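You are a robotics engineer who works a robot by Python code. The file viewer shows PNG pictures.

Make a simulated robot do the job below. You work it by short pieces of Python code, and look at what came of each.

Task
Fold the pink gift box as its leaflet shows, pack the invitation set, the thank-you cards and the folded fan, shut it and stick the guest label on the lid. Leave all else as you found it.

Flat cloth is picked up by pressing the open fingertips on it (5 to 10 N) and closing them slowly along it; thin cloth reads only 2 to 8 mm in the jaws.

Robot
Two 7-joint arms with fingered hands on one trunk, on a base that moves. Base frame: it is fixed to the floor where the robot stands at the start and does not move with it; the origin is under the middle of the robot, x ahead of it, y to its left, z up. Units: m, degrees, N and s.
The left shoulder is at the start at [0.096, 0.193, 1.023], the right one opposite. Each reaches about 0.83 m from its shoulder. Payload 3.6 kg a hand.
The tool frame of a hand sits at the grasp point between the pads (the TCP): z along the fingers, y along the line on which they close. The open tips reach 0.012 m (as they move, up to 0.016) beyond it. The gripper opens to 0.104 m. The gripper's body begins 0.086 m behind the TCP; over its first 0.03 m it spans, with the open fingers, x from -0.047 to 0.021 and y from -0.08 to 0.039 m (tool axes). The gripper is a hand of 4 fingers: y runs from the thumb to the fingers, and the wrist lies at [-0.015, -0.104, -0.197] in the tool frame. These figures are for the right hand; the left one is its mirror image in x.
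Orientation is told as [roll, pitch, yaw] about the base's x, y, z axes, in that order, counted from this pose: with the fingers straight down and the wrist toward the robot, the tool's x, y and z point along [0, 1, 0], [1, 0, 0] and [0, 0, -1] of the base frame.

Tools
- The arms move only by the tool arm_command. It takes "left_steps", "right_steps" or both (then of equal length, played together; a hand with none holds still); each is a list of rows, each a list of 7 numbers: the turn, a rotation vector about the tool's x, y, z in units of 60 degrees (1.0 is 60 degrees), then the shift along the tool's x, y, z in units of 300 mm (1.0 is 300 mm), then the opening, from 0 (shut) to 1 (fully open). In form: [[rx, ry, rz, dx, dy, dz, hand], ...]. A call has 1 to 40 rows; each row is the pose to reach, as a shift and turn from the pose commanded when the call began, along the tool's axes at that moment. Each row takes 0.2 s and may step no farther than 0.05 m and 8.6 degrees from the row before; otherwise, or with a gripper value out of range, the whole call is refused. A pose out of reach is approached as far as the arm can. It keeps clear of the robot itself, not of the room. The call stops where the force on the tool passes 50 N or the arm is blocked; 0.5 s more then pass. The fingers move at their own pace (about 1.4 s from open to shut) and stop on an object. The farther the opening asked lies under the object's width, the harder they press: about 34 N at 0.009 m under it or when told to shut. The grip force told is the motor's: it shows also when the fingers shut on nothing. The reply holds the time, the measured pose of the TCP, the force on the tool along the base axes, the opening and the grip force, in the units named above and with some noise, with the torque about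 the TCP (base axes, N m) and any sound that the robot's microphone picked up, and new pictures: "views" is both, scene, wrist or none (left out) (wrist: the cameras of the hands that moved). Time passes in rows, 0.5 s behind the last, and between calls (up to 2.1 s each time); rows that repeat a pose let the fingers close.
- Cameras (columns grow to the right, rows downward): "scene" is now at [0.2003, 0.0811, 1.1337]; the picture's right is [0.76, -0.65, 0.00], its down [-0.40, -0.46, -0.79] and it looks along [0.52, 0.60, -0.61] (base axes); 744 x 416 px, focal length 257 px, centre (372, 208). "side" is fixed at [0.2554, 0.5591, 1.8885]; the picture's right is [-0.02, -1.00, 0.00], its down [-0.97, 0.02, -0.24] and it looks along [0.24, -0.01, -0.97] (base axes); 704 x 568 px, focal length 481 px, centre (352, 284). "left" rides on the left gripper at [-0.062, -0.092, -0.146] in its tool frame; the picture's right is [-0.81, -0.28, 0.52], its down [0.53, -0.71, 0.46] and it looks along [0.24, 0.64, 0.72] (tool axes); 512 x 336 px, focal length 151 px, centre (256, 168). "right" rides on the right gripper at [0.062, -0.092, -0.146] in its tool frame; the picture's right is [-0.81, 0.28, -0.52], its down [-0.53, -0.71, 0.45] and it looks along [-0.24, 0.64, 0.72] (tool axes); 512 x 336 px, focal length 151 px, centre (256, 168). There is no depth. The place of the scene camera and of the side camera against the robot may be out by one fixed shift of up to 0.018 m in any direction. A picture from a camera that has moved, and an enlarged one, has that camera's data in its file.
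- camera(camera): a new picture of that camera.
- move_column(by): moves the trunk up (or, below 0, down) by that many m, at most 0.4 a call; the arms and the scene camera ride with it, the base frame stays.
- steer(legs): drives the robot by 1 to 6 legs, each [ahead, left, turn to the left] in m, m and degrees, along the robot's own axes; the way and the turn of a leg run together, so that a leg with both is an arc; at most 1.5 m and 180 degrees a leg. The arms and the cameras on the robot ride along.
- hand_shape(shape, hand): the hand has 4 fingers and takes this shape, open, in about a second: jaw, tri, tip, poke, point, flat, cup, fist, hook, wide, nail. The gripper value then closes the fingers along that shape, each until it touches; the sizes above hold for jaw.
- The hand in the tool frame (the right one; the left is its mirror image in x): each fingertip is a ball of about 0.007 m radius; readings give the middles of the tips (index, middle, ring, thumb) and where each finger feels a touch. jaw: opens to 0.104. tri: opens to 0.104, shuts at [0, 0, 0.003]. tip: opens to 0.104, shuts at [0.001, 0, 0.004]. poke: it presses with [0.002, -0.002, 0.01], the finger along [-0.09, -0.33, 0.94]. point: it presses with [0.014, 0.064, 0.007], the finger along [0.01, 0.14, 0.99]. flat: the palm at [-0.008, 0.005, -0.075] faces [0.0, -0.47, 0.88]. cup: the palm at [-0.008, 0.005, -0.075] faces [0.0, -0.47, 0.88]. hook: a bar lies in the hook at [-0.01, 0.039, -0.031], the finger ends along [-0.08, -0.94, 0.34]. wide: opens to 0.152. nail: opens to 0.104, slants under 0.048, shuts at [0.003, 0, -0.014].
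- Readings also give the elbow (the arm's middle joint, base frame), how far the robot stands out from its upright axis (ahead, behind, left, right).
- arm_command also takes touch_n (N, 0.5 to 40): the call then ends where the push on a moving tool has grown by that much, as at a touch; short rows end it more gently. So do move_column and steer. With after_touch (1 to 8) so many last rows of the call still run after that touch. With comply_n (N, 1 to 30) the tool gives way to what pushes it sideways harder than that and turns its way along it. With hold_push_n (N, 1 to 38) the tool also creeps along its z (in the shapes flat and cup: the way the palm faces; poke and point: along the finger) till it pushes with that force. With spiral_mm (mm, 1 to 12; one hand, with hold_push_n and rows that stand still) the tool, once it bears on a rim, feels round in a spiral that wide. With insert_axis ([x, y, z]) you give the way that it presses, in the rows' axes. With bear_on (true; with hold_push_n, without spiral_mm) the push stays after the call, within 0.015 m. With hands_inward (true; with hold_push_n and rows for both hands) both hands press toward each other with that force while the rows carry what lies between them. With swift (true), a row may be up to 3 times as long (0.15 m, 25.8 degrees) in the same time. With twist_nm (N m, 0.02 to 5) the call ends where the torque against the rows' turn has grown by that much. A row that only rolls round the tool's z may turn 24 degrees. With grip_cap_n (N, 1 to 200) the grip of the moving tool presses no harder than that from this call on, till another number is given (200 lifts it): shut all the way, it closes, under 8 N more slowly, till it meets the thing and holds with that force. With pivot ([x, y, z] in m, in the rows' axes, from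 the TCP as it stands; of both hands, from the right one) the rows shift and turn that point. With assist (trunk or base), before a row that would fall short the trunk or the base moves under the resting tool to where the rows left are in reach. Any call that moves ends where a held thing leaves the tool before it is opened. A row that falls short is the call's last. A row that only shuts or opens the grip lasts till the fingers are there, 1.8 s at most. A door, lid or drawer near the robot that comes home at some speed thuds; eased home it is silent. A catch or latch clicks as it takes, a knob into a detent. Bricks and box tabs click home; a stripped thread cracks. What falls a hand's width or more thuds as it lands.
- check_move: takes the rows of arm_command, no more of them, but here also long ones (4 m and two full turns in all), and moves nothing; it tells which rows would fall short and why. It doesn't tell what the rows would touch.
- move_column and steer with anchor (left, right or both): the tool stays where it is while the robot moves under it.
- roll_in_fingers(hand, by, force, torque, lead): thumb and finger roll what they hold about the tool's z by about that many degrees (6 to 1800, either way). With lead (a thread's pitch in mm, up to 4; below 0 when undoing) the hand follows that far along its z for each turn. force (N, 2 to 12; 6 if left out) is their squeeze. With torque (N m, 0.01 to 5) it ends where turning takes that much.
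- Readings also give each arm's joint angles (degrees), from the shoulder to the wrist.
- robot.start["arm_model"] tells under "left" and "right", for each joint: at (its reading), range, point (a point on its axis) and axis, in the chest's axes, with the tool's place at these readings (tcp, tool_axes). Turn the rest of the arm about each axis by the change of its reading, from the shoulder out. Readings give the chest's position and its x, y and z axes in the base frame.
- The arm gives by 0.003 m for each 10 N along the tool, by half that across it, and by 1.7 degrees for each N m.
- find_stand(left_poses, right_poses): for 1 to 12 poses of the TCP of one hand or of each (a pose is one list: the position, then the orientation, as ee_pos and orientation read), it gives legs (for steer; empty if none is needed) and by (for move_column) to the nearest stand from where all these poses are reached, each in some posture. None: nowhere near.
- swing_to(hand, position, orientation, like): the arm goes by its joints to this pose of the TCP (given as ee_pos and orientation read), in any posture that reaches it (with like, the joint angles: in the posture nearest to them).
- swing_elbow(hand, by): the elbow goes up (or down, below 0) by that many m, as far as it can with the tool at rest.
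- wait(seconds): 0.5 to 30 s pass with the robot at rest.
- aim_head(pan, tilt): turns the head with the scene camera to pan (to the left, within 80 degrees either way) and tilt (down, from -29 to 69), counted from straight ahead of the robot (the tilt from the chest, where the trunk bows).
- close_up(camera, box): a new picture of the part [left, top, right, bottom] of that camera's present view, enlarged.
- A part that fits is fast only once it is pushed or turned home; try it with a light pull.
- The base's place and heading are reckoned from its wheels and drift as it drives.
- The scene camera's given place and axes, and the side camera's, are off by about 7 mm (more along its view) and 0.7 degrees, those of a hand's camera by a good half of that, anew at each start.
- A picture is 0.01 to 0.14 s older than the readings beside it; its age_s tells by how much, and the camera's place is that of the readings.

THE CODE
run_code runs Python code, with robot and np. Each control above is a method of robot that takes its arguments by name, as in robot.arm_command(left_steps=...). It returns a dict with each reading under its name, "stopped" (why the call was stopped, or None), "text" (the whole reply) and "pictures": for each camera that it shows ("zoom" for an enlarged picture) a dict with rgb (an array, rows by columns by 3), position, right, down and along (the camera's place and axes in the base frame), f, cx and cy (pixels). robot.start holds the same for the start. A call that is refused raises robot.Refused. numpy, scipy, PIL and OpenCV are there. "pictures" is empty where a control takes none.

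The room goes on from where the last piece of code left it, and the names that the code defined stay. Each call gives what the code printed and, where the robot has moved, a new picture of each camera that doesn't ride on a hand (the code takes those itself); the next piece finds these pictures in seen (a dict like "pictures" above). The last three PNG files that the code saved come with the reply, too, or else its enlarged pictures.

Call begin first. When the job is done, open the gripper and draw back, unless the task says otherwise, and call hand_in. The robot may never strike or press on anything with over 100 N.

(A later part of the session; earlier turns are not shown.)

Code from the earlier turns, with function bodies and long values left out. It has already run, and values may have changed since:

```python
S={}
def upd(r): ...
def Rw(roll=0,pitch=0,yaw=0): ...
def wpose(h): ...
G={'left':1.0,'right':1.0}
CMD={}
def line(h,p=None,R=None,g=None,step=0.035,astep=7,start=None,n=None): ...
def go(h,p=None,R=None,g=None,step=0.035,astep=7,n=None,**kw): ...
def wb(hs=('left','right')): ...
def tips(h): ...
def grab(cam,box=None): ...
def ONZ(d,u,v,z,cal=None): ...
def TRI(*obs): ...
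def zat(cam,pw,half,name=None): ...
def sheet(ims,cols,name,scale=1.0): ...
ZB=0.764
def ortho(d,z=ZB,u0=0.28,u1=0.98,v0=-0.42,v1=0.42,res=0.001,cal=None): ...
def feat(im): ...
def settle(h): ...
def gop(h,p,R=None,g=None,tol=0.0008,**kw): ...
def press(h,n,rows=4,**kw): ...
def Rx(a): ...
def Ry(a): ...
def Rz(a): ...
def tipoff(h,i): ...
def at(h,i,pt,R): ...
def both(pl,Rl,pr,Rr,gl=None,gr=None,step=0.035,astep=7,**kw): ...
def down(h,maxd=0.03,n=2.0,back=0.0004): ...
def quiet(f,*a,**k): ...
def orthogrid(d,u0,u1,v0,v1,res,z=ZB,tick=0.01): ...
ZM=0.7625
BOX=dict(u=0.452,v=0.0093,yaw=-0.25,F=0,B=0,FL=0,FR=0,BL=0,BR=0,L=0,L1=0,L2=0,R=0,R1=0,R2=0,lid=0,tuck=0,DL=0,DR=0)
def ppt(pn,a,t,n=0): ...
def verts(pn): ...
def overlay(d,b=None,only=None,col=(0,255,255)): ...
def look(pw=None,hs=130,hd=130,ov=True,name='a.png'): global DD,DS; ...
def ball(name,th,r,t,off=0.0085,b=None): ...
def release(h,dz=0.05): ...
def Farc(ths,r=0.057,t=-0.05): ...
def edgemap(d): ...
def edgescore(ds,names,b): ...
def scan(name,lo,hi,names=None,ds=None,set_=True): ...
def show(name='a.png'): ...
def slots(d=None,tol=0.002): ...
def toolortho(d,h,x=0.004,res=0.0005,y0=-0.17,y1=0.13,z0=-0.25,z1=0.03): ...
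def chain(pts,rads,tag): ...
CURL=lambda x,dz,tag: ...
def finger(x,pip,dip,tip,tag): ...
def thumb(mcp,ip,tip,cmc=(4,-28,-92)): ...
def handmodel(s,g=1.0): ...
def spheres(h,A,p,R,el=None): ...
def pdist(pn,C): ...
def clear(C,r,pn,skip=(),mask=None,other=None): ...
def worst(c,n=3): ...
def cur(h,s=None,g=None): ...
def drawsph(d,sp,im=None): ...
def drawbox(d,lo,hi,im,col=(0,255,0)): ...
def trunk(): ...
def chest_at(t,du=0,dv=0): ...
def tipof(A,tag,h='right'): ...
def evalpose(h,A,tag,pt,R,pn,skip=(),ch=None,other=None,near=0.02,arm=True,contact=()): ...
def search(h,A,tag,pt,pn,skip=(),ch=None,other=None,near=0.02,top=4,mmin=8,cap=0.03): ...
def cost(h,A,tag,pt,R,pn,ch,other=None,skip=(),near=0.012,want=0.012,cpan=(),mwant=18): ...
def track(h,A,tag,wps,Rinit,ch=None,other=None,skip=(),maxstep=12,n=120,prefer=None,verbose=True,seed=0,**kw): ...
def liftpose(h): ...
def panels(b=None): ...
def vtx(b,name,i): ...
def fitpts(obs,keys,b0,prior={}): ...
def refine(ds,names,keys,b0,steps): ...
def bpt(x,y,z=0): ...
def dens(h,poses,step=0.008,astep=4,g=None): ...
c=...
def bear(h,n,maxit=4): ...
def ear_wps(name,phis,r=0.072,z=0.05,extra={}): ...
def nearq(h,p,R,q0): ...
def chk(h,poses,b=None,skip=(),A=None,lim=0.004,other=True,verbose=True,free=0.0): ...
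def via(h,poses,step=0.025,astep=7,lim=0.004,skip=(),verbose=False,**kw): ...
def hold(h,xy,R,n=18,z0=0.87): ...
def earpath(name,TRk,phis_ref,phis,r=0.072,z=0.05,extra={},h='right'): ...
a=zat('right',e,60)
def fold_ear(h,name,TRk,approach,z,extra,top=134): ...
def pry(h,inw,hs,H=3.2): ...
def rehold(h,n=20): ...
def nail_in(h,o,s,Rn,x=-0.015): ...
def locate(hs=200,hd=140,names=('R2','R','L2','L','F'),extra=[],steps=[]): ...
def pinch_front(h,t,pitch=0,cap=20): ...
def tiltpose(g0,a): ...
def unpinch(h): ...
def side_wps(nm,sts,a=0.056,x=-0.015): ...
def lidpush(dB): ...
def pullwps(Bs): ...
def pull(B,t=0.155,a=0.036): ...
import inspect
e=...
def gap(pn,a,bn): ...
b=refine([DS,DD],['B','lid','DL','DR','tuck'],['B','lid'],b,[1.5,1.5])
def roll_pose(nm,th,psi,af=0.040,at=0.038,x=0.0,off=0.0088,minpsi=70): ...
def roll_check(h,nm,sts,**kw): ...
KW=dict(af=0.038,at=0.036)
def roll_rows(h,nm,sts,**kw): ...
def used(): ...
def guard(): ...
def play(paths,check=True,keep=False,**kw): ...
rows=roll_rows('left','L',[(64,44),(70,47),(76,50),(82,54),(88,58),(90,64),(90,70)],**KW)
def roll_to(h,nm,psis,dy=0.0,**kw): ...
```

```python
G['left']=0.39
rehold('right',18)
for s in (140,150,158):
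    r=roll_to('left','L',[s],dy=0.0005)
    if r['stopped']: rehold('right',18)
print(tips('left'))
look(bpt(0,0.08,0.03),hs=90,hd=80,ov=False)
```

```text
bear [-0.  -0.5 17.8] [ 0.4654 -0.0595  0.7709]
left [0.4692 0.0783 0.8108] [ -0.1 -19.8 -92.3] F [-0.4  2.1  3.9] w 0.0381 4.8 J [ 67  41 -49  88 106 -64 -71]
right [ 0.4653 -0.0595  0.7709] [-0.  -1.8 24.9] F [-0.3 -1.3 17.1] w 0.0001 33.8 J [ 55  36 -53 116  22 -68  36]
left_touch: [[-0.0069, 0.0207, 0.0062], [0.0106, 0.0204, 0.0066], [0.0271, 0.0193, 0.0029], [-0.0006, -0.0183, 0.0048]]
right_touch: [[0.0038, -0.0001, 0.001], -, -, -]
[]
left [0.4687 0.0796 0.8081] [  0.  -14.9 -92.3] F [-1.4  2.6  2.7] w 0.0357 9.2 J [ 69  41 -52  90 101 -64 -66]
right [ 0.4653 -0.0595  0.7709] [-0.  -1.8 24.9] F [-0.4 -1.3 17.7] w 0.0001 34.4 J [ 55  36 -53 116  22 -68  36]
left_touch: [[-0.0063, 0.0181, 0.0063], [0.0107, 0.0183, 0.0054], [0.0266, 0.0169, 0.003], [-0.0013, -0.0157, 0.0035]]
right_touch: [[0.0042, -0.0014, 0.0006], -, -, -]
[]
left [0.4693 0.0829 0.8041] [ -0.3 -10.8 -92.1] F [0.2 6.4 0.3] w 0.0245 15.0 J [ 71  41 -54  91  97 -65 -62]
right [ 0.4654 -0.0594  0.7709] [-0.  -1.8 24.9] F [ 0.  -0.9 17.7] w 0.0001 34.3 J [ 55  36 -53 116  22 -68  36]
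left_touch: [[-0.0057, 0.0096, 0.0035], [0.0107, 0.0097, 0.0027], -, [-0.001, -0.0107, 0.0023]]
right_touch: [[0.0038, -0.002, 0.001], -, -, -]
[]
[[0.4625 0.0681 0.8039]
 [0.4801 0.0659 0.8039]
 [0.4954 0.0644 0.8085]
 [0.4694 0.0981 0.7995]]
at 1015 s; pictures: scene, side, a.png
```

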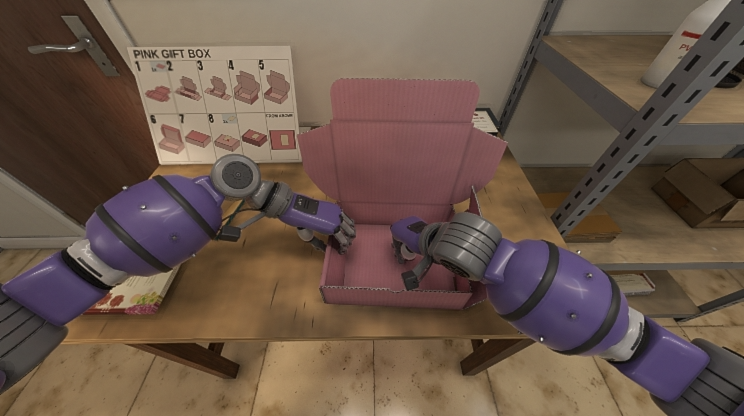

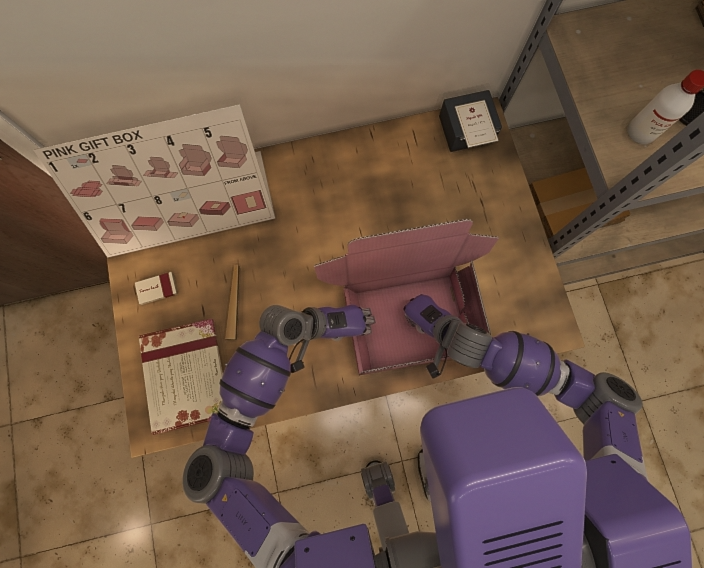

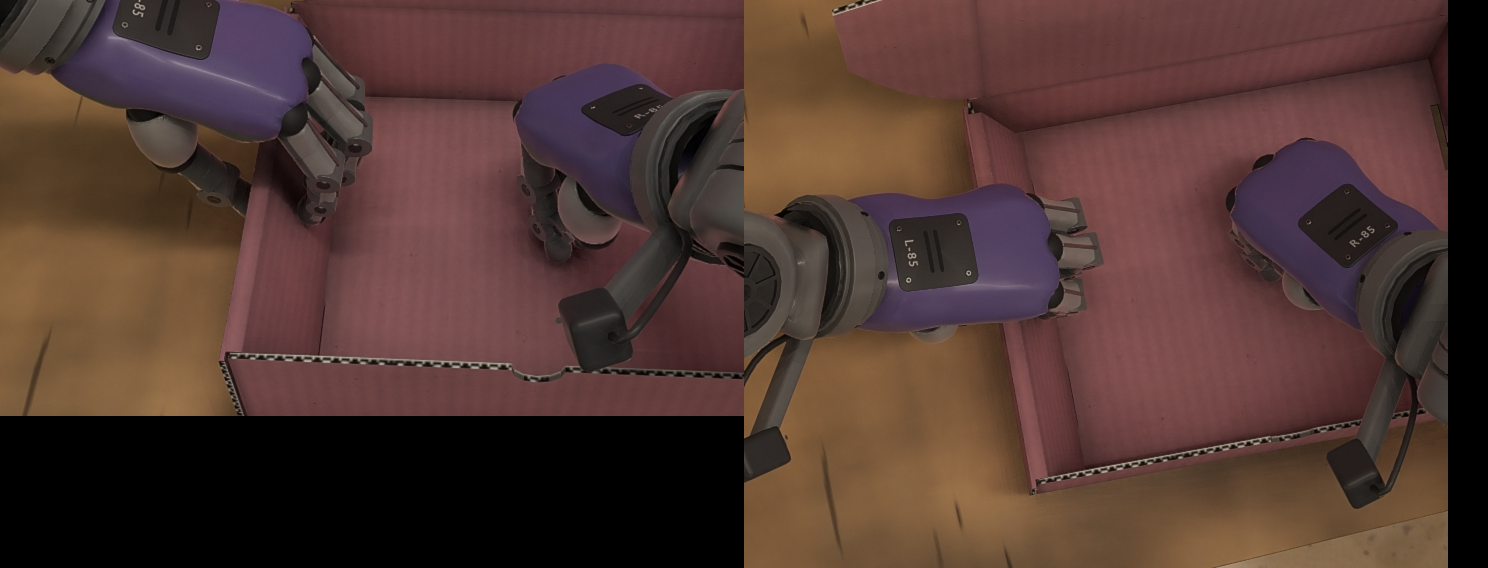

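```python
r=roll_to('left','L',[168],dy=0.002,grip_cap_n=30)
print(r['text'][-600:])
if r['stopped']: rehold('right',18)
r=roll_to('left','L',[180],dy=0.0015)
print(r['text'][-600:]);print(tips('left'))
look(bpt(0,0.08,0.03),hs=90,hd=80,ov=False)
```

```text
left [0.4698 0.0856 0.8048] [  0.1  -6.2 -92.3] F [-1.4  1.6  4.1] w 0.0194 14.6 J [ 73  40 -56  93  93 -66 -58]
right [ 0.4653 -0.0595  0.7709] [ 0.  -1.8 25. ] F [ 0.2  0.3 17.6] w 0.0001 33.1 J [ 55  36 -53 116  22 -68  36]
left_touch: [[-0.0065, 0.0096, 0.0036], [0.0101, 0.0094, 0.0044], [0.0267, 0.0094, 0.0004], [-0.0012, -0.0099, 0.0024]]
right_touch: [[0.0049, -0.0015, 0.0011], -, -, -]
[]
 -0.0006], [-0.01, -0.0056, -0.0009], [-0.0285, 0.0039, -0.0003], [-0.0004, 0.0101, -0.0033]]
right_touch: [[0.0049, -0.0015, 0.0011], -, -, -]
right_joint angles: [55.1, 35.8, -52.8, 115.6, 21.6, -68.1, 35.5]
right_elbow: [0.2361, 0.0797, 0.9333]
left joints allow a turn about the tool's z of: [140.0, -130.0]
trunk travel left (down, up): [-0.397, 0.139]
robot x, y, heading: [-0.037, 0.379, 12.1]
stands out: [0.542, 0.26, 0.456, 0.43]
chest position: [0.0105, 0.3947, 1.1732]
chest axes: [[0.8602, 0.183, -0.476], [-0.2082, 0.9781, -0.0002], [0.4656, 0.0993, 0.8794]]
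head pan, tilt: [0.0, 50.0]
left [0.4688 0.0852 0.8052] [  0.2  -0.9 -92.6] F [-1.5 -4.8  7. ] w 0.0151 26.8 J [ 76  40 -58  94  88 -68 -53]
right [ 0.4651 -0.0596  0.771 ] [ 0.1 -1.8 25. ] F [ 0.4 -0.8 16.5] w 0.0001 33.7 J [ 55  36 -53 116  22 -68  36]
left_touch: [[-0.0057, 0.0112, 0.0041], [0.0128, 0.0114, 0.006], [0.0282, 0.0098, 0.0016], [-0.0002, -0.0092, 0.0018]]
right_touch: [[0.0033, -0.0012, 0.001], -, -, -]
[]
 -0.0006], [-0.01, -0.0056, -0.0009], [-0.0285, 0.0039, -0.0003], [-0.0004, 0.0101, -0.0033]]
right_touch: [[0.0033, -0.0012, 0.001], -, -, -]
right_joint angles: [55.1, 35.7, -52.8, 115.6, 21.6, -68.1, 35.5]
right_elbow: [0.2361, 0.0797, 0.9333]
left joints allow a turn about the tool's z of: [140.0, -130.0]
trunk travel left (down, up): [-0.397, 0.139]
robot x, y, heading: [-0.037, 0.379, 12.1]
stands out: [0.542, 0.26, 0.45, 0.431]
chest position: [0.0108, 0.3929, 1.1733]
chest axes: [[0.8602, 0.1832, -0.4759], [-0.2081, 0.9781, 0.0003], [0.4656, 0.0988, 0.8795]]
head pan, tilt: [0.0, 50.0]
[[0.462  0.0718 0.8025]
 [0.4788 0.0703 0.8023]
 [0.4961 0.0693 0.8065]
 [0.4697 0.0992 0.803 ]]
at 1017 s; pictures: scene, side, a.png
```

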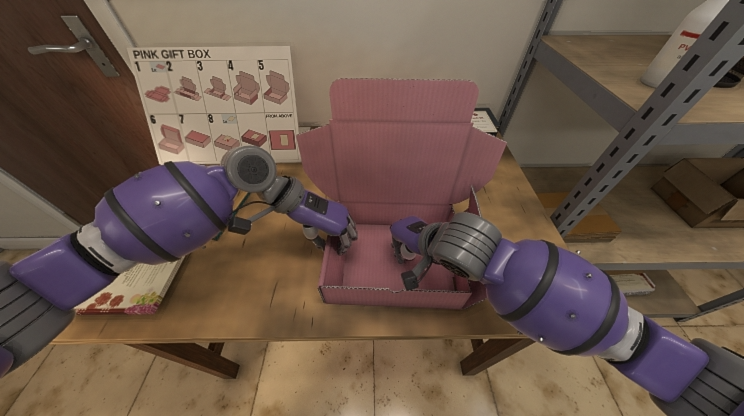

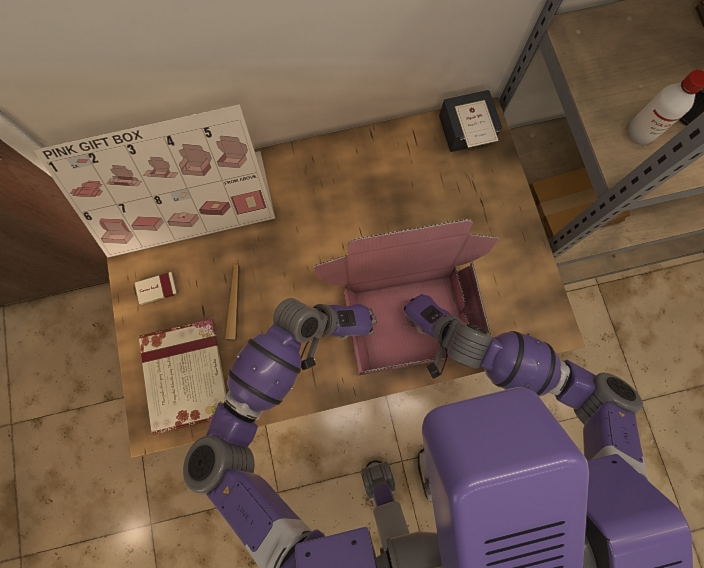

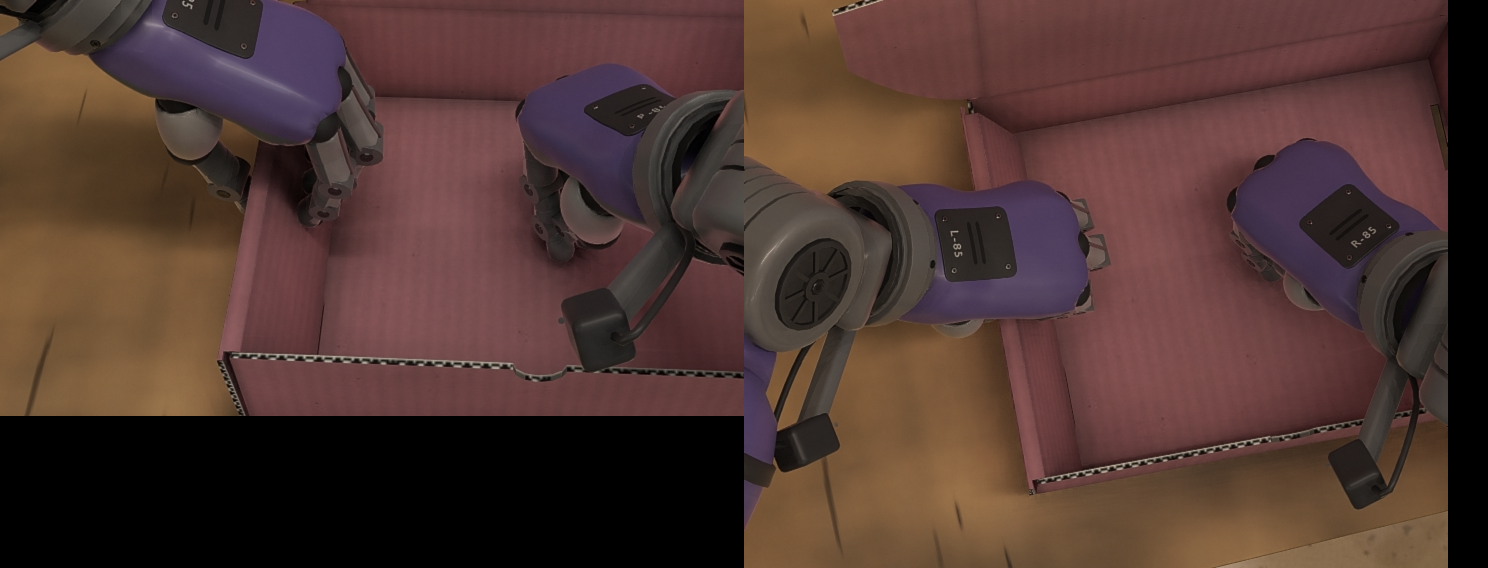

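```python
def snd(r): 
    return [l for l in r['text'].split('\n') if any(k in l.lower() for k in('sound','click','heard','thud','crack','microphone'))]
print([k for k in S if not k.startswith(('left','right'))])
pa,Ra=CMD['left']
r=go('left',pa+[0,-0.001,0.003],Ra,g=0.0,n=5,grip_cap_n=200,keep=True);wb(['left','right']);print(snd(r))
r=go('left',pa+[0,-0.001,0.005],Ra,g=0.0,n=4,keep=True);wb(['left','right']);print(snd(r))
look(bpt(0,0.08,0.03),hs=70,hd=70,ov=False)
```

```text
['stopped', 'time', 'trunk travel left (down, up)', 'robot x, y, heading', 'stands out', 'chest position', 'chest axes', 'head pan, tilt', 'text', 'stopped in row 11 (right hand)', 'stopped in row 8 (right hand)', 'stopped in row 9 (right hand)', 'stopped in row 16 (left hand)', 'stopped in row 19 (right hand)', 'stopped in row 16 (right hand)', 'stopped in row 11 (left hand)', 'stopped in row 15 (left hand)', 'stopped in row 13 (left hand)', 'stopped in row 15 (right hand)', 'stopped in row 24 (right hand)', 'stopped in row 12 (left hand)', 'stopped in row 14 (right hand)', 'stopped in row 21 (left hand)', 'stopped in row 7 (left hand)']
left [0.4693 0.0851 0.8056] [  0.2  -0.7 -92.5] F [ 2.8 -3.9  2.9] w 0.0138 33.7 J [ 76  40 -58  95  88 -68 -52]
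right [ 0.4654 -0.0595  0.7709] [ 0.1 -1.8 25. ] F [-0.3 -0.  18.4] w 0.0001 33.8 J [ 55  36 -53 116  22 -68  36]
left_touch: [[-0.0054, 0.0101, 0.005], [0.0111, 0.0108, 0.0062], [0.0271, 0.0103, 0.0008], [-0.0017, -0.0089, 0.0025]]
right_touch: [[0.0035, -0.0008, 0.0014], -, -, -]
[]
left [0.4697 0.0848 0.8064] [  0.1  -0.6 -92.3] F [ 3.6 -3.6  0. ] w 0.0138 34.1 J [ 76  40 -58  95  88 -68 -52]
right [ 0.4654 -0.0595  0.7709] [ 0.1 -1.8 25. ] F [-0.2  0.1 17.8] w 0.0001 34.2 J [ 55  36 -53 116  22 -68  36]
left_touch: [[-0.0057, 0.0104, 0.005], [0.0108, 0.0112, 0.0055], [0.0269, 0.0102, 0.0012], [-0.0009, -0.0094, 0.0017]]
right_touch: [[0.0039, -0.0009, 0.0005], -, -, -]
[]
at 1019 s; pictures: scene, side, a.png
```

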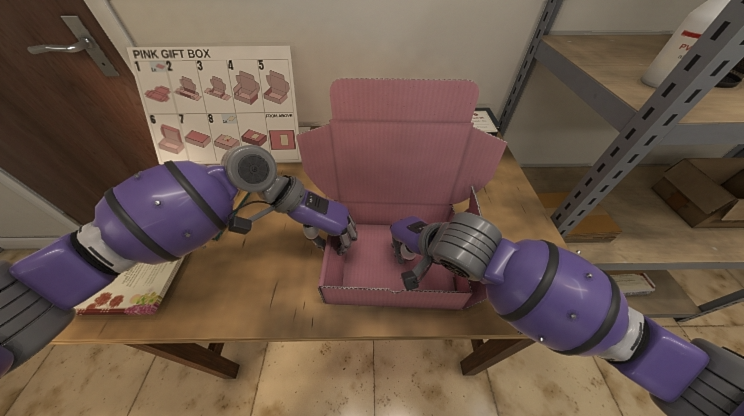

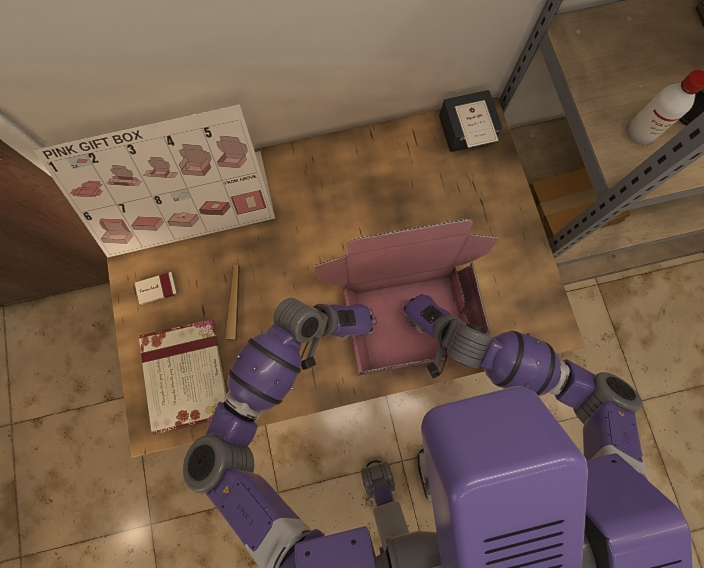

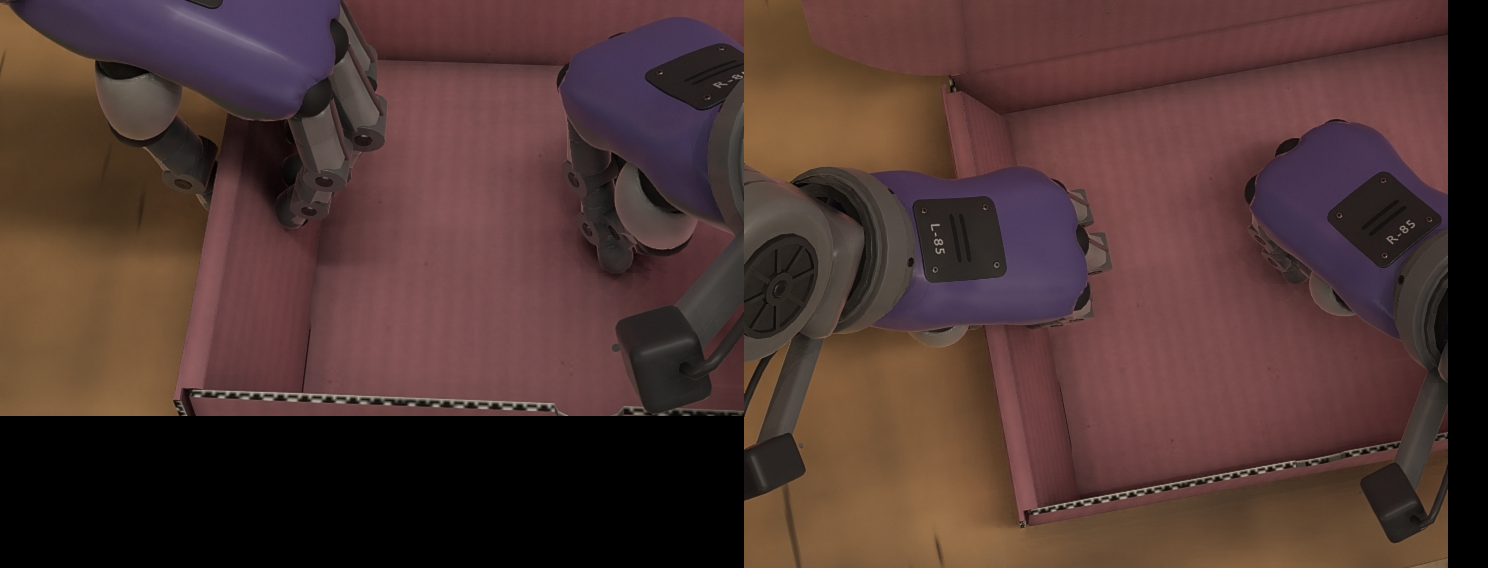

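```python
def inbox(p): return (Rz(BOX['yaw']).T@(np.array(p)-[BOX['u'],BOX['v'],ZM])).round(4)
for d,uv,z in [(DD,(261,113),ZB),(DD,(331,488),ZB),(DS,(319,240),ZB),(DS,(304,388),ZB),(DD,(279,525),0.838),(DD,(203,88),0.838),(DS,(178,398),0.838),(DS,(203,380),0.838)]:
    print(inbox(ONZ(d,uv,z)))
print([inbox(t) for t in tips('left')])
a=zat('scene',bpt(-0.06,0.115,0.03),40);b=zat('side',bpt(-0.06,0.115,0.02),30);c=grab('right');e=grab('left')
sheet([a['rgb'],b['rgb'],c['rgb'],e['rgb']],2,'a.png')
```

```text
Traceback (most recent call last):
  File "code113", line 3, in <module>
    print(inbox(ONZ(d,uv,z)))
                ~~~^^^^^^^^
TypeError: ONZ() missing 1 required positional argument: 'z'
at 1019 s; pictures: none, as the robot has not moved
```

```python
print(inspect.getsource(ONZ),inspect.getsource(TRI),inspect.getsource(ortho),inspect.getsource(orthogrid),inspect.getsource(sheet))
for d,uv,z in [(DD,(261,113),ZB),(DD,(331,488),ZB),(DS,(319,240),ZB),(DS,(304,388),ZB),(DD,(279,525),0.838),(DD,(203,88),0.838),(DS,(178,398),0.838),(DS,(203,380),0.838)]:
    print(inbox(ONZ(d,*uv,z)))
print([inbox(t) for t in tips('left')])
a=zat('scene',bpt(-0.06,0.115,0.03),40);b=zat('side',bpt(-0.06,0.115,0.02),30);c=grab('right');e=grab('left')
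sheet([a['rgb'],b['rgb'],c['rgb'],e['rgb']],2,'a.png')
```

```text
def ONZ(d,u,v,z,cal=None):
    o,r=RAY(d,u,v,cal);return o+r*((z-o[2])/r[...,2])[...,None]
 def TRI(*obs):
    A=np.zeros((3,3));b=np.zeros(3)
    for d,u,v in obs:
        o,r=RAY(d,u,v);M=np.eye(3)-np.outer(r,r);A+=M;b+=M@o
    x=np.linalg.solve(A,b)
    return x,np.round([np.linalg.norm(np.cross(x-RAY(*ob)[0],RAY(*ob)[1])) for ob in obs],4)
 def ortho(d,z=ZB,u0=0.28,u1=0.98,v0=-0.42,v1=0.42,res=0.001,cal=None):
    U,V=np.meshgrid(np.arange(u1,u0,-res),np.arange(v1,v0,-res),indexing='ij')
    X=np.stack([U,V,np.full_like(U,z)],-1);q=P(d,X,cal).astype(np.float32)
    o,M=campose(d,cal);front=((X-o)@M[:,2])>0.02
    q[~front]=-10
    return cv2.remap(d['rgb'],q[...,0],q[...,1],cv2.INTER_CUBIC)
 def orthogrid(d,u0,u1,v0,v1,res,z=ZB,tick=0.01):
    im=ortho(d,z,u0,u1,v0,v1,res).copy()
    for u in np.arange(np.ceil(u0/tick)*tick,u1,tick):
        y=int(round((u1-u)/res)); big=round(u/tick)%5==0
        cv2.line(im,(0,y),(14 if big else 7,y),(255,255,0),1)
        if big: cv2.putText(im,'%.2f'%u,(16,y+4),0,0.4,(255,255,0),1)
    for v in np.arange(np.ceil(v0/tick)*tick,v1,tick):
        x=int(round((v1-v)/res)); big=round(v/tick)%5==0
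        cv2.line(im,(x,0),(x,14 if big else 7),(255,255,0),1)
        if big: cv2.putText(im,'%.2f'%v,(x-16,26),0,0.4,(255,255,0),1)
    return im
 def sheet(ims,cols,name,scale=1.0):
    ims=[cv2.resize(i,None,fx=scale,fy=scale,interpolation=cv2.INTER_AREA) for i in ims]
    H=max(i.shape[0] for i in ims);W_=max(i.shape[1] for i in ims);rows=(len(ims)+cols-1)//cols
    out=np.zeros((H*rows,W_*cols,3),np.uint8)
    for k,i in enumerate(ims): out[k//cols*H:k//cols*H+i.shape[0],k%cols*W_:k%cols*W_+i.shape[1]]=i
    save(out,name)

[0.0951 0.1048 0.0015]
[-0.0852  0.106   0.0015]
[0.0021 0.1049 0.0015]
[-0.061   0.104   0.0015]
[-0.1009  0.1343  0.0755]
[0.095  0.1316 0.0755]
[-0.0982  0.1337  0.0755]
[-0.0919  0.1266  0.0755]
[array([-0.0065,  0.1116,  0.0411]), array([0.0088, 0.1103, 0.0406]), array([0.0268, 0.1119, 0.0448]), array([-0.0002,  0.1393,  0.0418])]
at 1019 s; pictures: a.png
```

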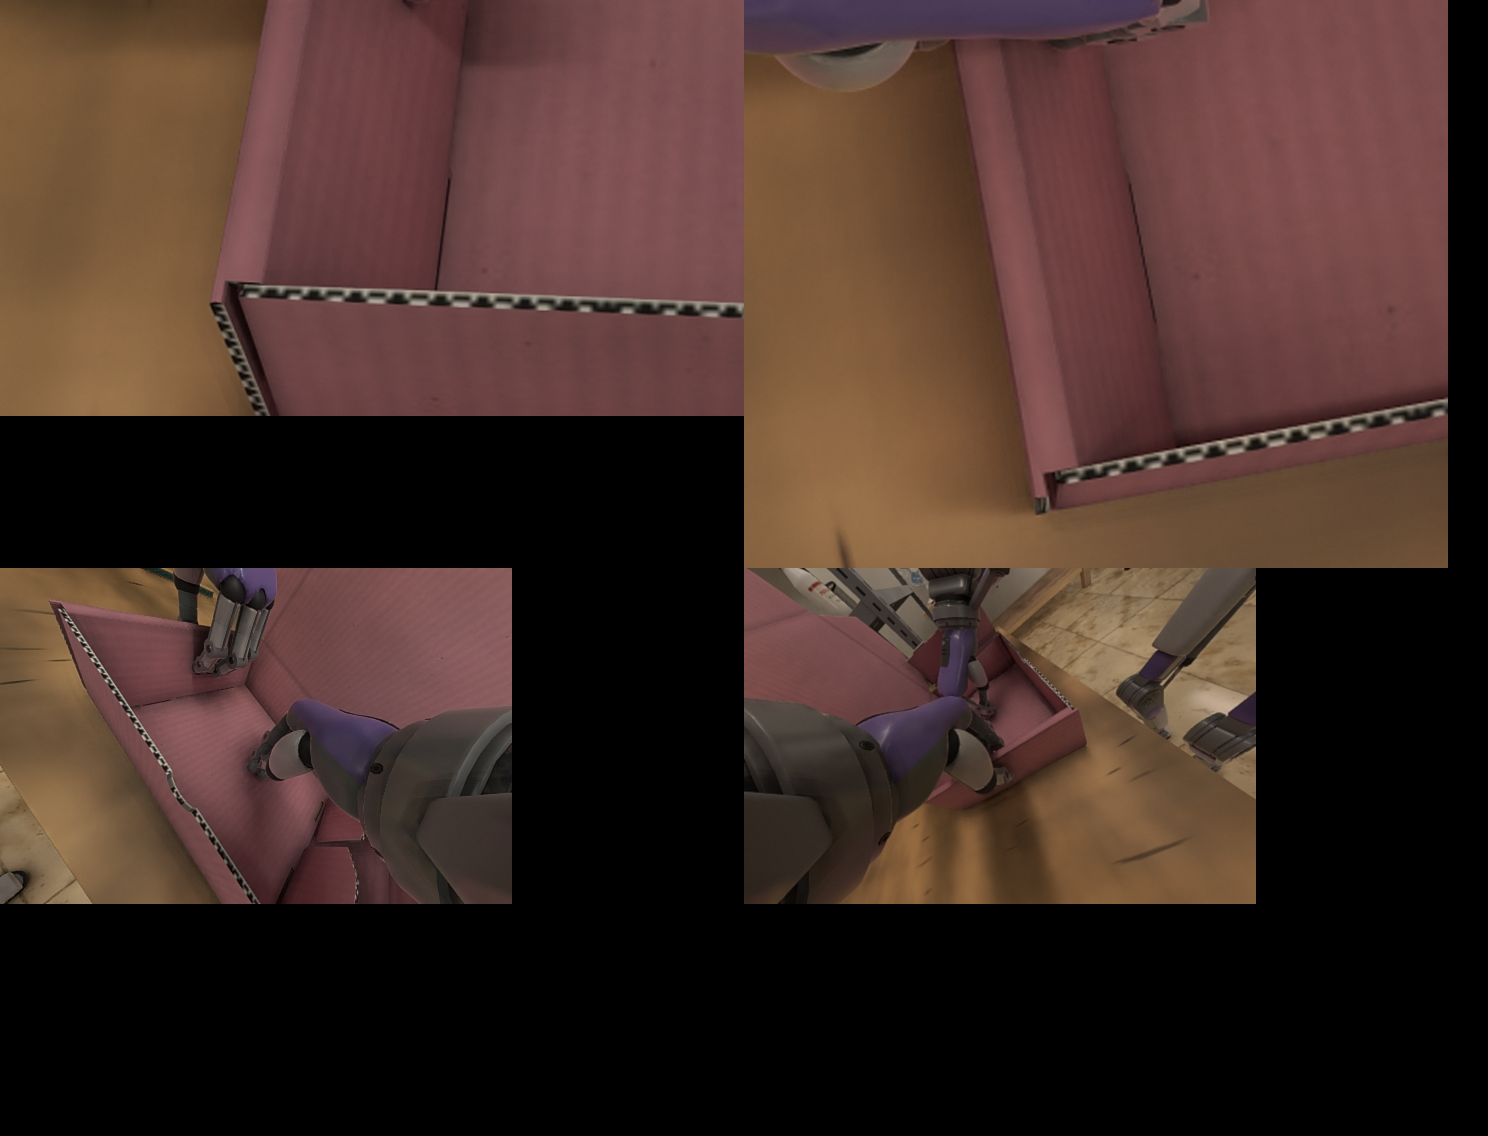

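```python
pa,Ra=wpose('left');yw=BOX['yaw']-90
for pit in (-5,-10,-15):
    r=go('left',pa+[0,0.0008,0],Rw(0,pit,yw),g=0.0,n=4,keep=True);wb(['left']);print(snd(r),S.get('left_torque'))
    if S['left_opening']<0.009 if 'left_opening' in S else False: break
print([k for k in S if k.startswith('left')])
look(bpt(0,0.08,0.03),hs=70,hd=70,ov=False)
```

```text
left [0.4692 0.0867 0.8062] [  0.2  -5.  -92.4] F [ 2.7 -0.8  0. ] w 0.0127 34.5 J [ 73  41 -56  94  92 -67 -57]
left_touch: [[-0.0063, 0.0101, 0.0035], [0.0101, 0.0106, 0.0041], [0.027, 0.0098, 0.0005], [-0.0006, -0.0076, 0.0024]]
right_touch: [[0.0039, -0.0013, 0.0012], -, -, -]
[] None
left [0.4692 0.0869 0.8041] [ -0.1  -9.8 -92.4] F [ 2.4  2.  -0.2] w 0.0125 34.0 J [ 71  41 -54  92  96 -66 -62]
left_touch: [[-0.0067, 0.0094, 0.004], [0.0099, 0.01, 0.0041], [0.0269, 0.0091, 0.0011], [-0.0011, -0.0067, 0.0026]]
right_touch: [[0.0036, -0.0013, 0.0011], -, -, -]
[] None
left [0.4693 0.0887 0.8051] [  0.  -14.3 -92.4] F [3.7 3.9 0.5] w 0.0123 33.8 J [ 68  41 -51  90 101 -65 -67]
left_touch: [[-0.0066, 0.0082, 0.0025], [0.0099, 0.0085, 0.0027], [0.0267, 0.009, -0.0016], [-0.0018, -0.006, 0.0018]]
right_touch: [[0.0042, -0.0011, 0.0018], -, -, -]
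[] None
['left_ee_pos', 'left_orientation', 'left_force', 'left_mean force', 'left_moment', 'left_grip_width', 'left_gripper_force', 'left_shape', 'left_fingertips', 'left_joint angles', 'left_elbow', "left joints allow a turn about the tool's z of", 'left_touch', 'left_still pressing with']
at 1023 s; pictures: scene, side, a.png
```

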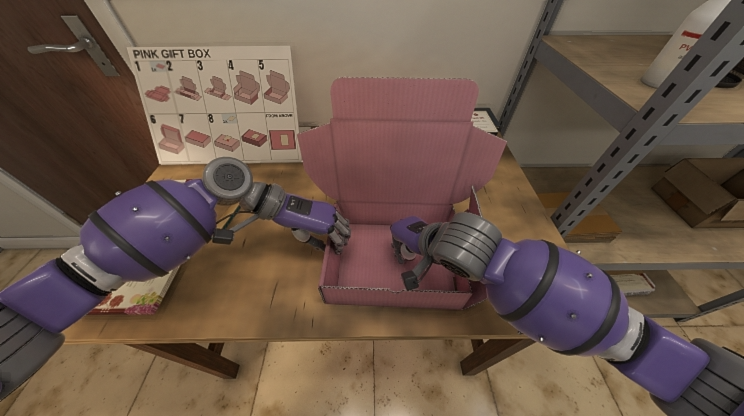

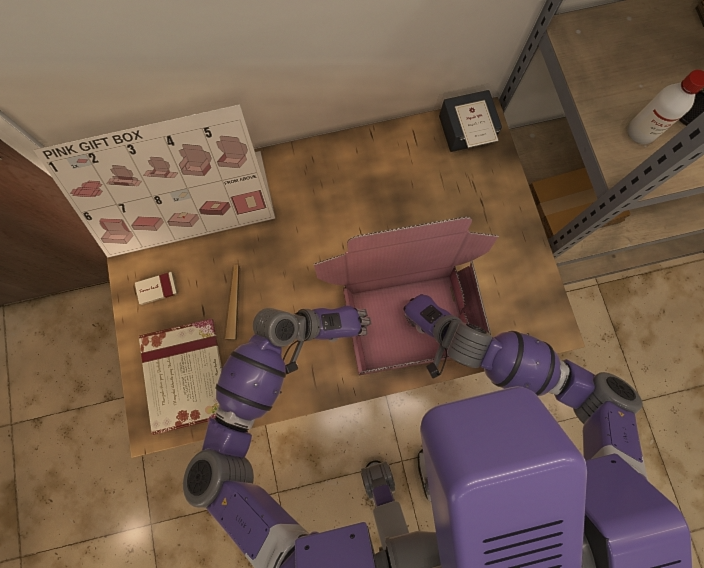

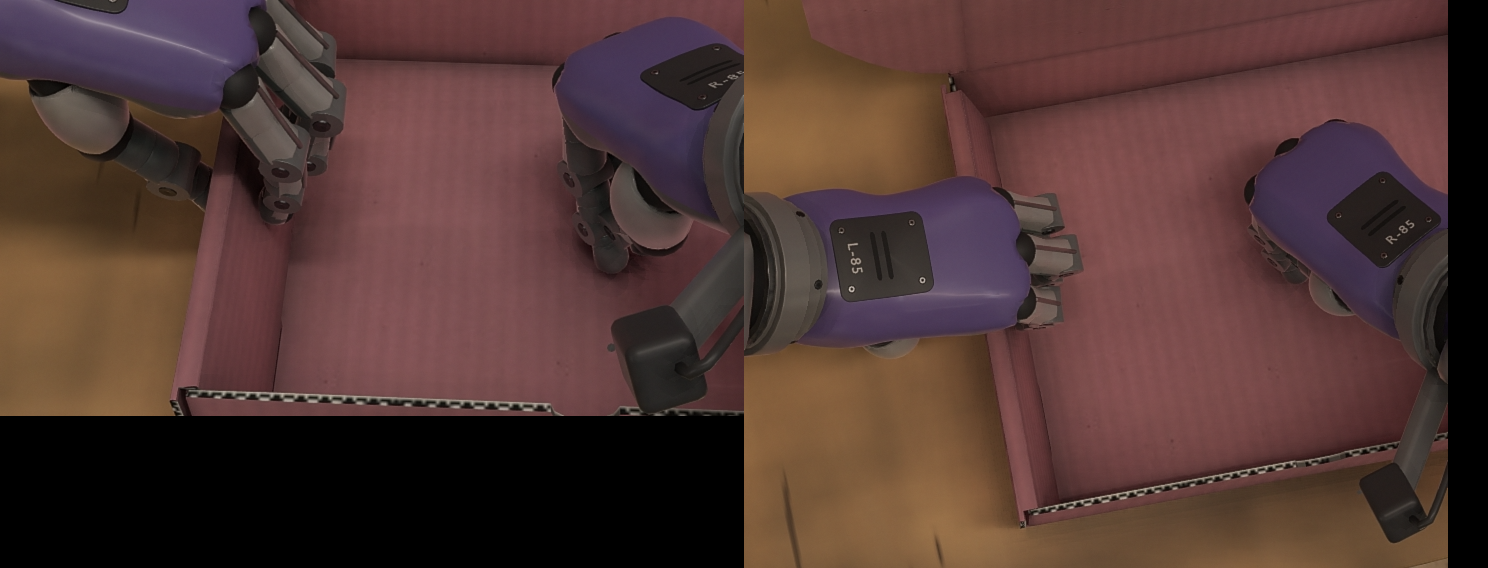

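```python
pa,Ra=wpose('left')
for pit in (-19,-23,-27):
    r=go('left',pa+[-0.0004,0.0008,0],Rw(0,pit,yw),g=0.0,n=4,keep=True);wb(['left']);print(snd(r),S['left_moment'])
    if snd(r): break
look(bpt(0,0.08,0.03),hs=70,hd=70,ov=False)
```

```text
left [0.4697 0.0898 0.8044] [  0.2 -18.5 -92.7] F [ 2.  -0.1 -0.1] w 0.0124 33.9 J [ 67  42 -50  88 106 -64 -73]
left_touch: [[-0.007, 0.0095, 0.0026], [0.01, 0.0086, 0.0019], [0.0254, 0.0105, -0.0016], [-0.0006, -0.005, 0.002]]
right_touch: [[0.0038, -0.0012, 0.001], -, -, -]
[] [0.12, 0.03, -0.08]
left [0.4687 0.0918 0.8039] [  0.1 -22.4 -92.3] F [4.1 1.2 0.2] w 0.0117 34.0 J [ 65  42 -48  86 110 -65 -77]
left_touch: [[-0.0061, 0.0073, 0.0022], [0.0114, 0.0072, 0.001], [0.0252, 0.0082, -0.0028], [-0.001, -0.0032, 0.0019]]
right_touch: [[0.0042, -0.0006, 0.0012], -, -, -]
[] [0.18, 0.05, -0.11]
left [0.4682 0.0916 0.8033] [ -0.3 -25.8 -92.5] F [-0.7  2.4  0. ] w 0.0078 34.1 J [ 63  41 -46  84 113 -66 -80]
left_touch: [[-0.0082, 0.0193, -0.0245], [0.0117, 0.0066, 0.0014], [0.0268, 0.0093, -0.003], [0.0003, -0.0036, 0.003]]
right_touch: [[0.004, -0.0013, 0.0007], -, -, -]
[] [0.61, 0.16, -0.1]
at 1027 s; pictures: scene, side, a.png
```

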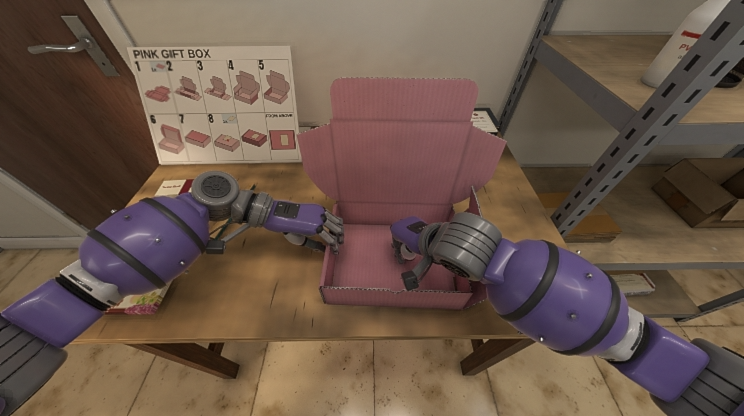

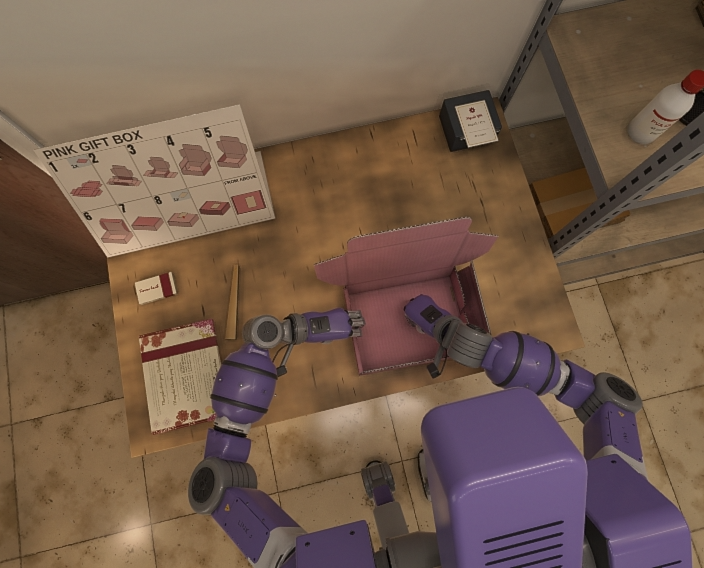

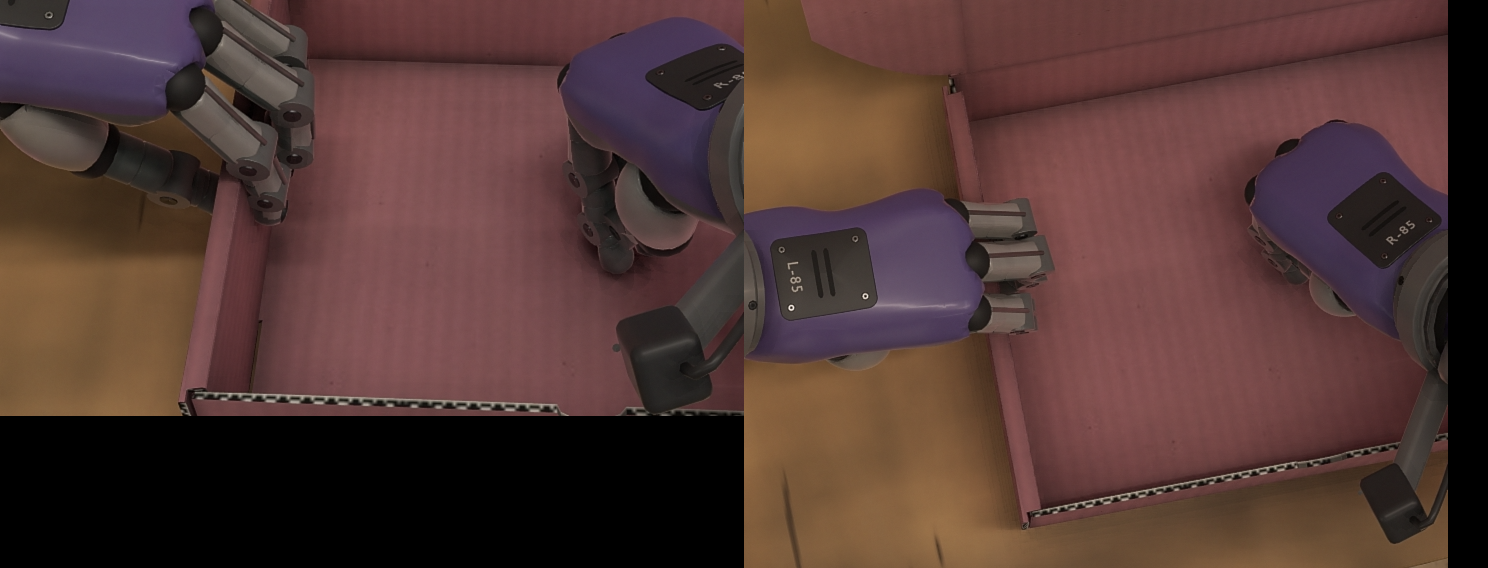

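```python
print(r['text'][:400])
pa,Ra=wpose('left');t0=bpt(0,0.127,0.04);print(t0,pa)
for pit in (-20,-12,-4,2):
    r=go('left',np.r_[pa[0],t0[1]+0.003*(-pit/25),pa[2]],Rw(0,pit,yw),g=0.0,n=4,keep=True);wb(['left']);print(snd(r),S['left_moment'],[k for k in r if k not in ('text','pictures') and not k.startswith(('left','right'))])
look(bpt(0,0.08,0.03),hs=70,hd=70,ov=False)
```

```text
time: 1026.8
left_ee_pos: [0.4016, 0.5667, 0.8033]
left_orientation: [-0.3, -25.8, -80.4]
left_force: [-1.2, 2.2, 0.0]
left_moment: [0.61, 0.16, -0.1]
left_grip_width: 0.0078
left_gripper_force: 34.1
left_shape: jaw
left_fingertips: [[-0.0063, 0.0115, 0.0037], [0.0119, 0.0111, 0.0027], [0.0277, 0.0124, -0.0005], [-0.0004, -0.0082, 0.0011]]
left_touch: [[-0.0082, 0.0193, -0.0245], [0.0117, 0.0066, 
[0.4702 0.0864 0.8025] [0.4682 0.0916 0.8033]
left [0.4692 0.0914 0.8028] [ -0.2 -19.8 -92.6] F [2.2 2.8 0.6] w 0.0081 34.6 J [ 66  41 -49  87 107 -65 -74]
left_touch: [[-0.0068, 0.0063, 0.0024], [0.01, 0.0076, 0.0011], [0.0266, 0.0085, -0.0036], [-0.001, -0.0034, 0.0031]]
right_touch: [[0.0034, -0.0013, 0.0015], -, -, -]
[] [0.16, 0.05, -0.11] ['stopped', 'time', 'trunk travel left (down, up)', 'robot x, y, heading', 'stands out', 'chest position', 'chest axes', 'head pan, tilt']
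left [0.4688 0.0902 0.8049] [ -0.1 -11.8 -92.4] F [4.8 3.4 3.6] w 0.0078 34.0 J [ 70  42 -53  91  99 -65 -64]
left_touch: [[-0.0073, 0.0055, 0.0024], [0.0093, 0.005, 0.0012], [0.0275, 0.006, -0.0032], [-0.0005, -0.0048, 0.0016]]
right_touch: [[0.0037, -0.0002, 0.0008], -, -, -]
[] [0.05, 0.02, -0.1] ['stopped', 'time', 'trunk travel left (down, up)', 'robot x, y, heading', 'stands out', 'chest position', 'chest axes', 'head pan, tilt']
left [0.4685 0.0888 0.8047] [  0.1  -3.9 -92.6] F [3.8 2.9 2.7] w 0.0076 34.0 J [ 74  41 -56  94  91 -67 -56]
left_touch: [[-0.0075, 0.0046, 0.0025], [0.0094, 0.0046, 0.0017], [0.0271, 0.0051, -0.0033], [-0.0009, -0.0056, 0.0027]]
right_touch: [[0.004, -0.0014, 0.0012], -, -, -]
[] [-0.02, 0.02, -0.05] ['stopped', 'time', 'trunk travel left (down, up)', 'robot x, y, heading', 'stands out', 'chest position', 'chest axes', 'head pan, tilt']
left [0.4686 0.0883 0.8045] [  0.    1.9 -92.5] F [2.6 1.3 2. ] w 0.0075 33.8 J [ 77  40 -60  95  86 -69 -50]
left_touch: [[-0.0068, 0.0037, 0.0028], [0.0099, 0.0038, 0.0021], [0.0271, 0.0042, -0.003], [-0.0012, -0.0048, 0.002]]
right_touch: [[0.0036, -0.0007, 0.0001], -, -, -]
[] [-0.07, 0.02, 0.02] ['stopped', 'time', 'trunk travel left (down, up)', 'robot x, y, heading', 'stands out', 'chest position', 'chest axes', 'head pan, tilt']
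at 1031 s; pictures: scene, side, a.png
```

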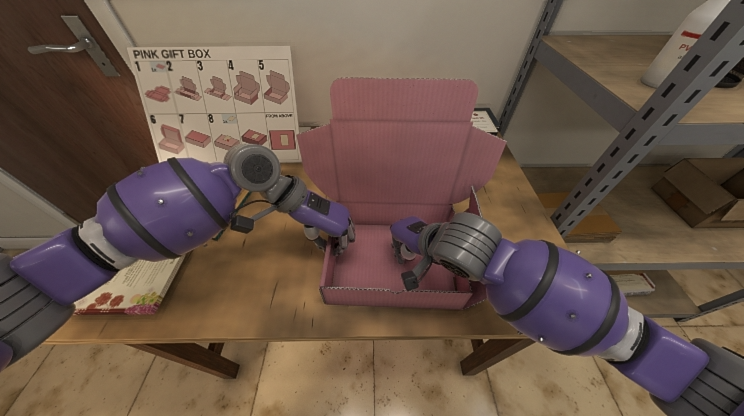

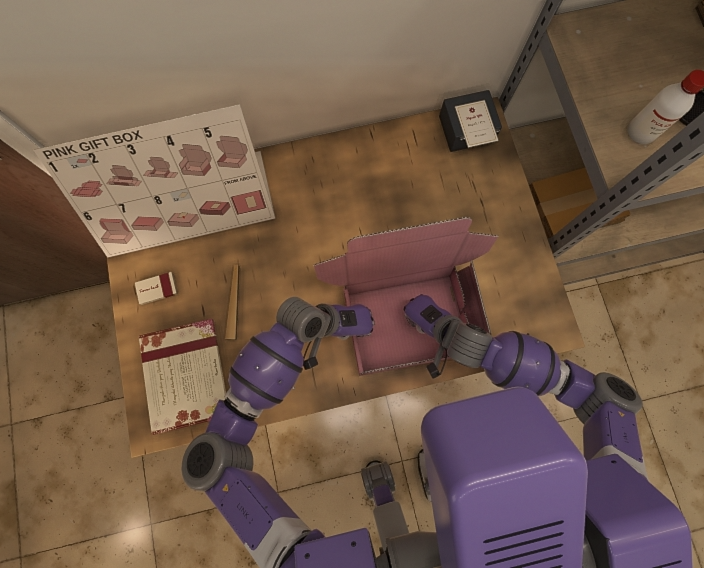

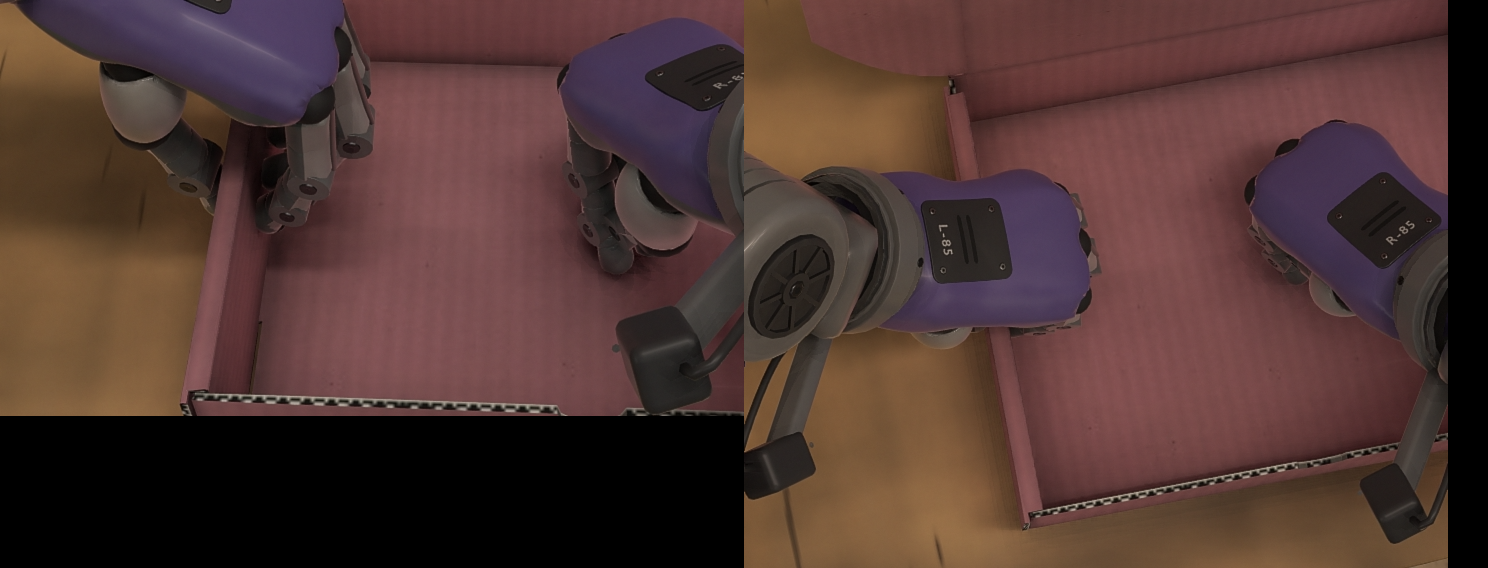

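```python
pa,Ra=CMD['left']
r=go('left',pa,Ra,g=0.3,n=5,keep=True);wb(['left']);print(snd(r))
r=upd(robot.wait(seconds=1));print(snd(r))
a=zat('scene',bpt(-0.03,0.115,0.03),50);b=zat('side',bpt(0,0.115,0.02),60);c=zat('right',bpt(0,0.124,0.01),70)
sheet([a['rgb'],b['rgb'],c['rgb']],2,'a.png')
```

```text
left [0.4688 0.0862 0.8031] [  0.    2.1 -92.4] F [-0.5 -0.1  0.9] w 0.032 0.1 J [ 77  39 -61  95  86 -69 -50]
right_touch: [[0.0049, -0.0015, 0.0011], -, -, -]
[]
[]
at 1035 s; pictures: scene, side, a.png
```

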